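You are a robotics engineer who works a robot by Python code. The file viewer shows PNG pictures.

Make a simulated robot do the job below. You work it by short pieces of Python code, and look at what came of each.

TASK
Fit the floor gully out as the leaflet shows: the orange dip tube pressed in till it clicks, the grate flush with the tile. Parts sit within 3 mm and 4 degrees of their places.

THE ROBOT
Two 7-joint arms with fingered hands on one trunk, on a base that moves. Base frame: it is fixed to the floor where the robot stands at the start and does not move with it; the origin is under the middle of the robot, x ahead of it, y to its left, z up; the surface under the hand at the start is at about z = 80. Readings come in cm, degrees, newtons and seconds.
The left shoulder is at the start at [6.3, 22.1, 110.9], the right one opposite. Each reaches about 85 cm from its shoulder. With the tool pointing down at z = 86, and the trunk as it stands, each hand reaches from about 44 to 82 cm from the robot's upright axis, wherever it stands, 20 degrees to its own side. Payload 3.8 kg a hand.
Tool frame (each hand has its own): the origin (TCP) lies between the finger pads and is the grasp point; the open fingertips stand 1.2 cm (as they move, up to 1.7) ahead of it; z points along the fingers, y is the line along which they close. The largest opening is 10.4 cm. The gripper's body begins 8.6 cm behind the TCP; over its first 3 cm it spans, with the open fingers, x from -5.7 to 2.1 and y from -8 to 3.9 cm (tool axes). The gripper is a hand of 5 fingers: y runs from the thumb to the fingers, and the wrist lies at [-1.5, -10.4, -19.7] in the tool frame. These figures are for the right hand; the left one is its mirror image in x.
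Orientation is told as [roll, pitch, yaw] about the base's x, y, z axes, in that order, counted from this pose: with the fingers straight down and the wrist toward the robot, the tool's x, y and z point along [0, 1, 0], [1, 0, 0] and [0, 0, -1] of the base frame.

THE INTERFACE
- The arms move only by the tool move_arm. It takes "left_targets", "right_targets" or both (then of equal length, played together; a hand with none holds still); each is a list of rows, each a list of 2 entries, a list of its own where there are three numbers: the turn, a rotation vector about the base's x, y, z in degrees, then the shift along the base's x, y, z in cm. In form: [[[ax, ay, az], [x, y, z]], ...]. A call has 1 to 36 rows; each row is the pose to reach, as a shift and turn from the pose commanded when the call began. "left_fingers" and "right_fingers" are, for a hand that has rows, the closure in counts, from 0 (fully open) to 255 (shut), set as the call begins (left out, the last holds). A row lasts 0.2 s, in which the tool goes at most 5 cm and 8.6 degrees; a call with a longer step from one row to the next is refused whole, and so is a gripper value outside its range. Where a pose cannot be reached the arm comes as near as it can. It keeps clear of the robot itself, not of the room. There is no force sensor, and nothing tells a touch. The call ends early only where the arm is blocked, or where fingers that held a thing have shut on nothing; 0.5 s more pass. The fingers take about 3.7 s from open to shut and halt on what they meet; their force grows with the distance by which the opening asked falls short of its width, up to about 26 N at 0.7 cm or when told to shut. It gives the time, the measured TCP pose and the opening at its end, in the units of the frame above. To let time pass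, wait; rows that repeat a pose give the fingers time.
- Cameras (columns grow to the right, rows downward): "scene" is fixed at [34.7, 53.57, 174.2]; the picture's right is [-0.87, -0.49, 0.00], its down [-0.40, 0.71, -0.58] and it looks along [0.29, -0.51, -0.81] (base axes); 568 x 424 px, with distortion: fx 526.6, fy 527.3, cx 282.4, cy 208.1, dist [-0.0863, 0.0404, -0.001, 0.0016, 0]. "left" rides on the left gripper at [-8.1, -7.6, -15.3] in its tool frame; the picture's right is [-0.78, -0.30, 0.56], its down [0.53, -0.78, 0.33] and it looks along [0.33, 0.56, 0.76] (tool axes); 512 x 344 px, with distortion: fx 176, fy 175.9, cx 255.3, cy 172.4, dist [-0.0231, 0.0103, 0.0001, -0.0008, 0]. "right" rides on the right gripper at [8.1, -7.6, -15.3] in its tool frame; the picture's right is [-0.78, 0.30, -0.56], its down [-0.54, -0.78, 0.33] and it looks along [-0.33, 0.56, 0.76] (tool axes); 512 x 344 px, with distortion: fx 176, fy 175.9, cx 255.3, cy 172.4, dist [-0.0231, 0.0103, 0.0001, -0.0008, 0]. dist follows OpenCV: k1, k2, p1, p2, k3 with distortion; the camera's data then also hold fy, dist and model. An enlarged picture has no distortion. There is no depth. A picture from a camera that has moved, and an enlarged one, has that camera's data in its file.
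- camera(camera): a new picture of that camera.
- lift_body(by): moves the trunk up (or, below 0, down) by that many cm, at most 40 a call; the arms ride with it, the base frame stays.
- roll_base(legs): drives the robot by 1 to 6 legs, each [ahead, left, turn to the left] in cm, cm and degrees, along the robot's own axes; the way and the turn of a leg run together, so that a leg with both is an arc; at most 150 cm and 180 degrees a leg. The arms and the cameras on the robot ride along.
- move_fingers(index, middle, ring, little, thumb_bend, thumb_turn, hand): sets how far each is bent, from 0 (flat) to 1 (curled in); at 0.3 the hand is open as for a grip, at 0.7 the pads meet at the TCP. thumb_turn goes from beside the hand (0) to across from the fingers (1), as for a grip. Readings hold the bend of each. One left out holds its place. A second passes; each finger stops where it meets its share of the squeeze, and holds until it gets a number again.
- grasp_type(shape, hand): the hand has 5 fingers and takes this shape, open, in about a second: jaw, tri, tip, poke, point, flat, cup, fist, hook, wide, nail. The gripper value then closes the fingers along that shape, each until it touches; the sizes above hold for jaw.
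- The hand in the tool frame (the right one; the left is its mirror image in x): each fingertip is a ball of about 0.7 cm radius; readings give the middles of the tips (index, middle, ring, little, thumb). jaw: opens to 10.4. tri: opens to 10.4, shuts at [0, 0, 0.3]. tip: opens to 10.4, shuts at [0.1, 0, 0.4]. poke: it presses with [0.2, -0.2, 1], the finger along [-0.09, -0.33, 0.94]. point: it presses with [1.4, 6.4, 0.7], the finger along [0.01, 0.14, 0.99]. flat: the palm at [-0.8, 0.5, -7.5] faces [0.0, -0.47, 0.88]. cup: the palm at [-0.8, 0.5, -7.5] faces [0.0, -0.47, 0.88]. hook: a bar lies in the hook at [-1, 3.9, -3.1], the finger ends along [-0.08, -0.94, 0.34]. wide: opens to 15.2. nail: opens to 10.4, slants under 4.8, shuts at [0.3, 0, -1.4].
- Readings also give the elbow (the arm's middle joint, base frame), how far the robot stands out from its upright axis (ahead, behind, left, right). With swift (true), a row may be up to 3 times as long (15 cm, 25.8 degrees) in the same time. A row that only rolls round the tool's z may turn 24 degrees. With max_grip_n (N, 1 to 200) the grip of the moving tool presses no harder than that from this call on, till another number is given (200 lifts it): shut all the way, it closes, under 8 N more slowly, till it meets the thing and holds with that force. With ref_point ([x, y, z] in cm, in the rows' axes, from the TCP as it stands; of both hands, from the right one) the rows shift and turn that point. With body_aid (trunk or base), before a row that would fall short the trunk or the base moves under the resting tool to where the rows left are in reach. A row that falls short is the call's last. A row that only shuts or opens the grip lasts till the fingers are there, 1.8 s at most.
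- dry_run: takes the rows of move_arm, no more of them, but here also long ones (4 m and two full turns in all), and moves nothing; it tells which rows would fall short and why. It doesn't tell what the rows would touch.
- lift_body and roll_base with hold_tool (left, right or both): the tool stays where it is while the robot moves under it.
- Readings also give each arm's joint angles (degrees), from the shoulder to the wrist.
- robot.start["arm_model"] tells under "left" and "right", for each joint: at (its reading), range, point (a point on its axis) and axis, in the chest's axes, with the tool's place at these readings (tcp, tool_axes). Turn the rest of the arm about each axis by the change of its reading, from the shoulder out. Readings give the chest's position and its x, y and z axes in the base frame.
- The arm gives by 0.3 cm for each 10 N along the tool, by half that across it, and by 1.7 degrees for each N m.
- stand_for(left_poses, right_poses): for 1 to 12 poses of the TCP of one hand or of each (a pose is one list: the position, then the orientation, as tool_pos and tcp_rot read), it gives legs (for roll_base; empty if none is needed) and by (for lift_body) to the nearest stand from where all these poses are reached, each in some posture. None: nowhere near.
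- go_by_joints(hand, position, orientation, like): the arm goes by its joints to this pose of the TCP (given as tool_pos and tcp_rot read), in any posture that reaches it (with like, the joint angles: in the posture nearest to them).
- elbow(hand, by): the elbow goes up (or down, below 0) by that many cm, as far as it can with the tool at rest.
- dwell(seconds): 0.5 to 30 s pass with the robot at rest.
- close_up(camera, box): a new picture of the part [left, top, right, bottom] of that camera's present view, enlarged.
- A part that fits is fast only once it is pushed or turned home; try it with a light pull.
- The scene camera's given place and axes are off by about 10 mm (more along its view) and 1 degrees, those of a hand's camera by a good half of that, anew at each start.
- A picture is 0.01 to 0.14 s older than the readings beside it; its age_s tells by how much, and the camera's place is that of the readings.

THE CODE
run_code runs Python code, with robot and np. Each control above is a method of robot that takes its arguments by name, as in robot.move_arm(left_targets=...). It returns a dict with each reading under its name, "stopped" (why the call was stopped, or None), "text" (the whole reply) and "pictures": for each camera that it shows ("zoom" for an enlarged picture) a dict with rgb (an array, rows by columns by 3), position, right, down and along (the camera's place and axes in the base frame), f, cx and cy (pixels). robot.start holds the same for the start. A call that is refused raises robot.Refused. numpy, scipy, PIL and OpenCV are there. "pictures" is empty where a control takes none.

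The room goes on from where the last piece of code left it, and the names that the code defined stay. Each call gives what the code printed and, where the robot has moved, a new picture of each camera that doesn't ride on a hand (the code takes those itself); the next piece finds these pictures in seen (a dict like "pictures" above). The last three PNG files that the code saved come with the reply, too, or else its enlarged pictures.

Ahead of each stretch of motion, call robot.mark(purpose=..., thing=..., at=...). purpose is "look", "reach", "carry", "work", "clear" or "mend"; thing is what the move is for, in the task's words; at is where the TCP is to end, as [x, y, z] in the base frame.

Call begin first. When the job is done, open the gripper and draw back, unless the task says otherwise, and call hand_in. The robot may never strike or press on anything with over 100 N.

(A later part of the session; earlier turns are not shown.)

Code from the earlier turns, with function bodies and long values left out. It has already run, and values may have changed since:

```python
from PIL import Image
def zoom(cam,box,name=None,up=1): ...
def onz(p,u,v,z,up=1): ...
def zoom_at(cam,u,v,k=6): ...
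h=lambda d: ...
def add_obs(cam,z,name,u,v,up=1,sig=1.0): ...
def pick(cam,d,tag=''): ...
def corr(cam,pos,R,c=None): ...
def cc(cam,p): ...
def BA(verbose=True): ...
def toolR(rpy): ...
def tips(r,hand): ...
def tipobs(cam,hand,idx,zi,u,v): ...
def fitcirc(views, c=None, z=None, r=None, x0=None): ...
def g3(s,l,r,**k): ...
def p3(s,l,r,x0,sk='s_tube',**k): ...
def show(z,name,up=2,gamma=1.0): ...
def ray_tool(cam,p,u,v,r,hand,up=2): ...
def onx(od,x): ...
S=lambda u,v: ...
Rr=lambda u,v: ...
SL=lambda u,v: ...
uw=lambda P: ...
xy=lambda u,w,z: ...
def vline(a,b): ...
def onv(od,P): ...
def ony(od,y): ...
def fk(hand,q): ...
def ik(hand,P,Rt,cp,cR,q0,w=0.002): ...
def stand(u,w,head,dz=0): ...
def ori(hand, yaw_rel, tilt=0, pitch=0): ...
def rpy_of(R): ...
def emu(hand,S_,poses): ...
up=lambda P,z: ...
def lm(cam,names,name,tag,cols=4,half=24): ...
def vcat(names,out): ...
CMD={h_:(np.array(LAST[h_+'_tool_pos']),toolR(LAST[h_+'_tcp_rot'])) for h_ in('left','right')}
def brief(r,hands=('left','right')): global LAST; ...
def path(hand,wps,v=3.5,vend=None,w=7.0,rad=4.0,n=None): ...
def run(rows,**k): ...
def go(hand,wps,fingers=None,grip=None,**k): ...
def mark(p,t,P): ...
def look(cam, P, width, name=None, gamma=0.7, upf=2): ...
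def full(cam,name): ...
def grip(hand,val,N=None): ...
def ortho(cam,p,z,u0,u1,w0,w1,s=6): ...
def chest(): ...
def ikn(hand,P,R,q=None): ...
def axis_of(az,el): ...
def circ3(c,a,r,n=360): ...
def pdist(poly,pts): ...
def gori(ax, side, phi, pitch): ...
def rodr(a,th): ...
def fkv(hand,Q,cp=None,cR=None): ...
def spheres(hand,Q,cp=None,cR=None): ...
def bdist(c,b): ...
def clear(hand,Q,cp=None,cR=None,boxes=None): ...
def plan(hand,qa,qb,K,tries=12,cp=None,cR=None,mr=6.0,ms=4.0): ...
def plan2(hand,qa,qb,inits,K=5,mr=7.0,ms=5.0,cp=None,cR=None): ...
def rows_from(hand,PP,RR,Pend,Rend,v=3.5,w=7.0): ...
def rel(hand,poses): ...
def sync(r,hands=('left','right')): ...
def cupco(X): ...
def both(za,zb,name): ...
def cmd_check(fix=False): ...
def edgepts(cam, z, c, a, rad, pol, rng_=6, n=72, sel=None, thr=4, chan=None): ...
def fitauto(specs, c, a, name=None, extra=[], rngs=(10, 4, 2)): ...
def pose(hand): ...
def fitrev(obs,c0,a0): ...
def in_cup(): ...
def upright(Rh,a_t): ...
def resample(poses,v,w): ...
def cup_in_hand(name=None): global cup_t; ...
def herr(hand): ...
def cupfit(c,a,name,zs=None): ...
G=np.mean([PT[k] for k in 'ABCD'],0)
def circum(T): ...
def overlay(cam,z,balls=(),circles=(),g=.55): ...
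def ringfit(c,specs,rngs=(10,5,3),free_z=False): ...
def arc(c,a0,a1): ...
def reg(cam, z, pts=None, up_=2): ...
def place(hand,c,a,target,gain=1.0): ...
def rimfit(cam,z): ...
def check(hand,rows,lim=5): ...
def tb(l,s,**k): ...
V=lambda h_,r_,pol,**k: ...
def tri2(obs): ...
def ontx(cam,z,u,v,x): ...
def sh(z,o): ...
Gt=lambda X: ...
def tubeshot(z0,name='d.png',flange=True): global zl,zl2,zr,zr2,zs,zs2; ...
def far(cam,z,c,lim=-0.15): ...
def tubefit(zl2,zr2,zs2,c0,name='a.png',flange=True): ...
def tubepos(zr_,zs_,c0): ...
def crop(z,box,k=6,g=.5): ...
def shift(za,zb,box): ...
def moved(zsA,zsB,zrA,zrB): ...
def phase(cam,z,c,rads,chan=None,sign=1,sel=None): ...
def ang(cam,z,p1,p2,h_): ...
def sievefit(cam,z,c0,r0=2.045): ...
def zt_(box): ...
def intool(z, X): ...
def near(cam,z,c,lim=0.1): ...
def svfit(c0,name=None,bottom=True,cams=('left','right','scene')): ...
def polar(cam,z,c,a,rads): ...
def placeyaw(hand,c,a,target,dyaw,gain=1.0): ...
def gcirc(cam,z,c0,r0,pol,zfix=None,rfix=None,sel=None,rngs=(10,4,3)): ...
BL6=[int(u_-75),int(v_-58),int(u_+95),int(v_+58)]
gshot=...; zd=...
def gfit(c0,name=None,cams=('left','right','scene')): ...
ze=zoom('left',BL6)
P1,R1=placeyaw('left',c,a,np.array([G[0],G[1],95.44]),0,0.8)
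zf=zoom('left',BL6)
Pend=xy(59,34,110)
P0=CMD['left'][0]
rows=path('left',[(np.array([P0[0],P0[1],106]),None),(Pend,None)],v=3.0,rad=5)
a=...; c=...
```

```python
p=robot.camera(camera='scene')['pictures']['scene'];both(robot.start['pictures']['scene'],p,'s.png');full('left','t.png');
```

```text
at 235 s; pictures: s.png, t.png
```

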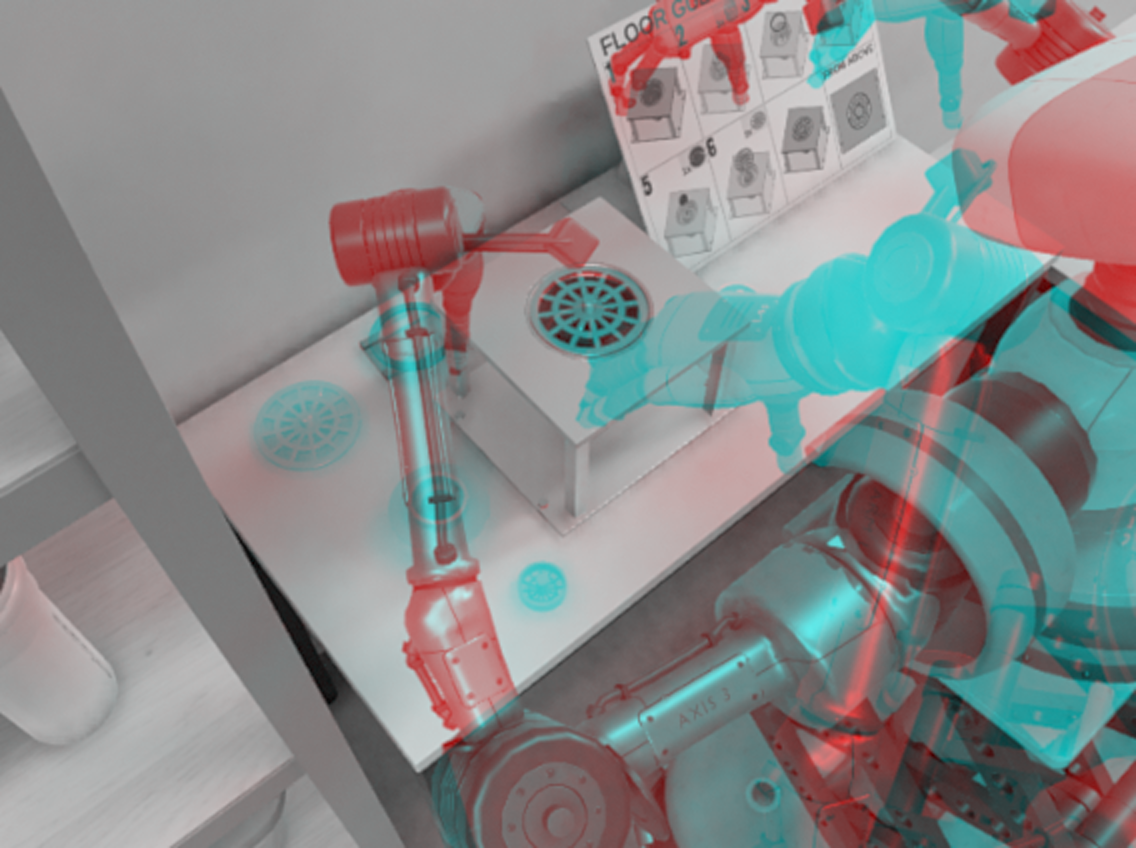

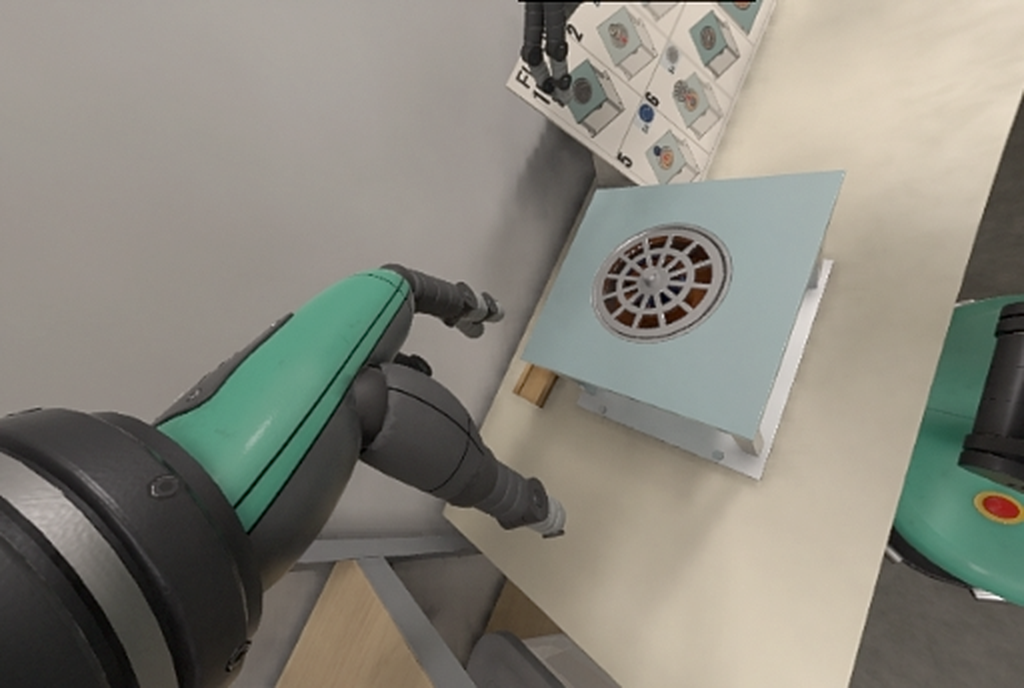

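Request:
hand_in()

```text
Handed in.
```

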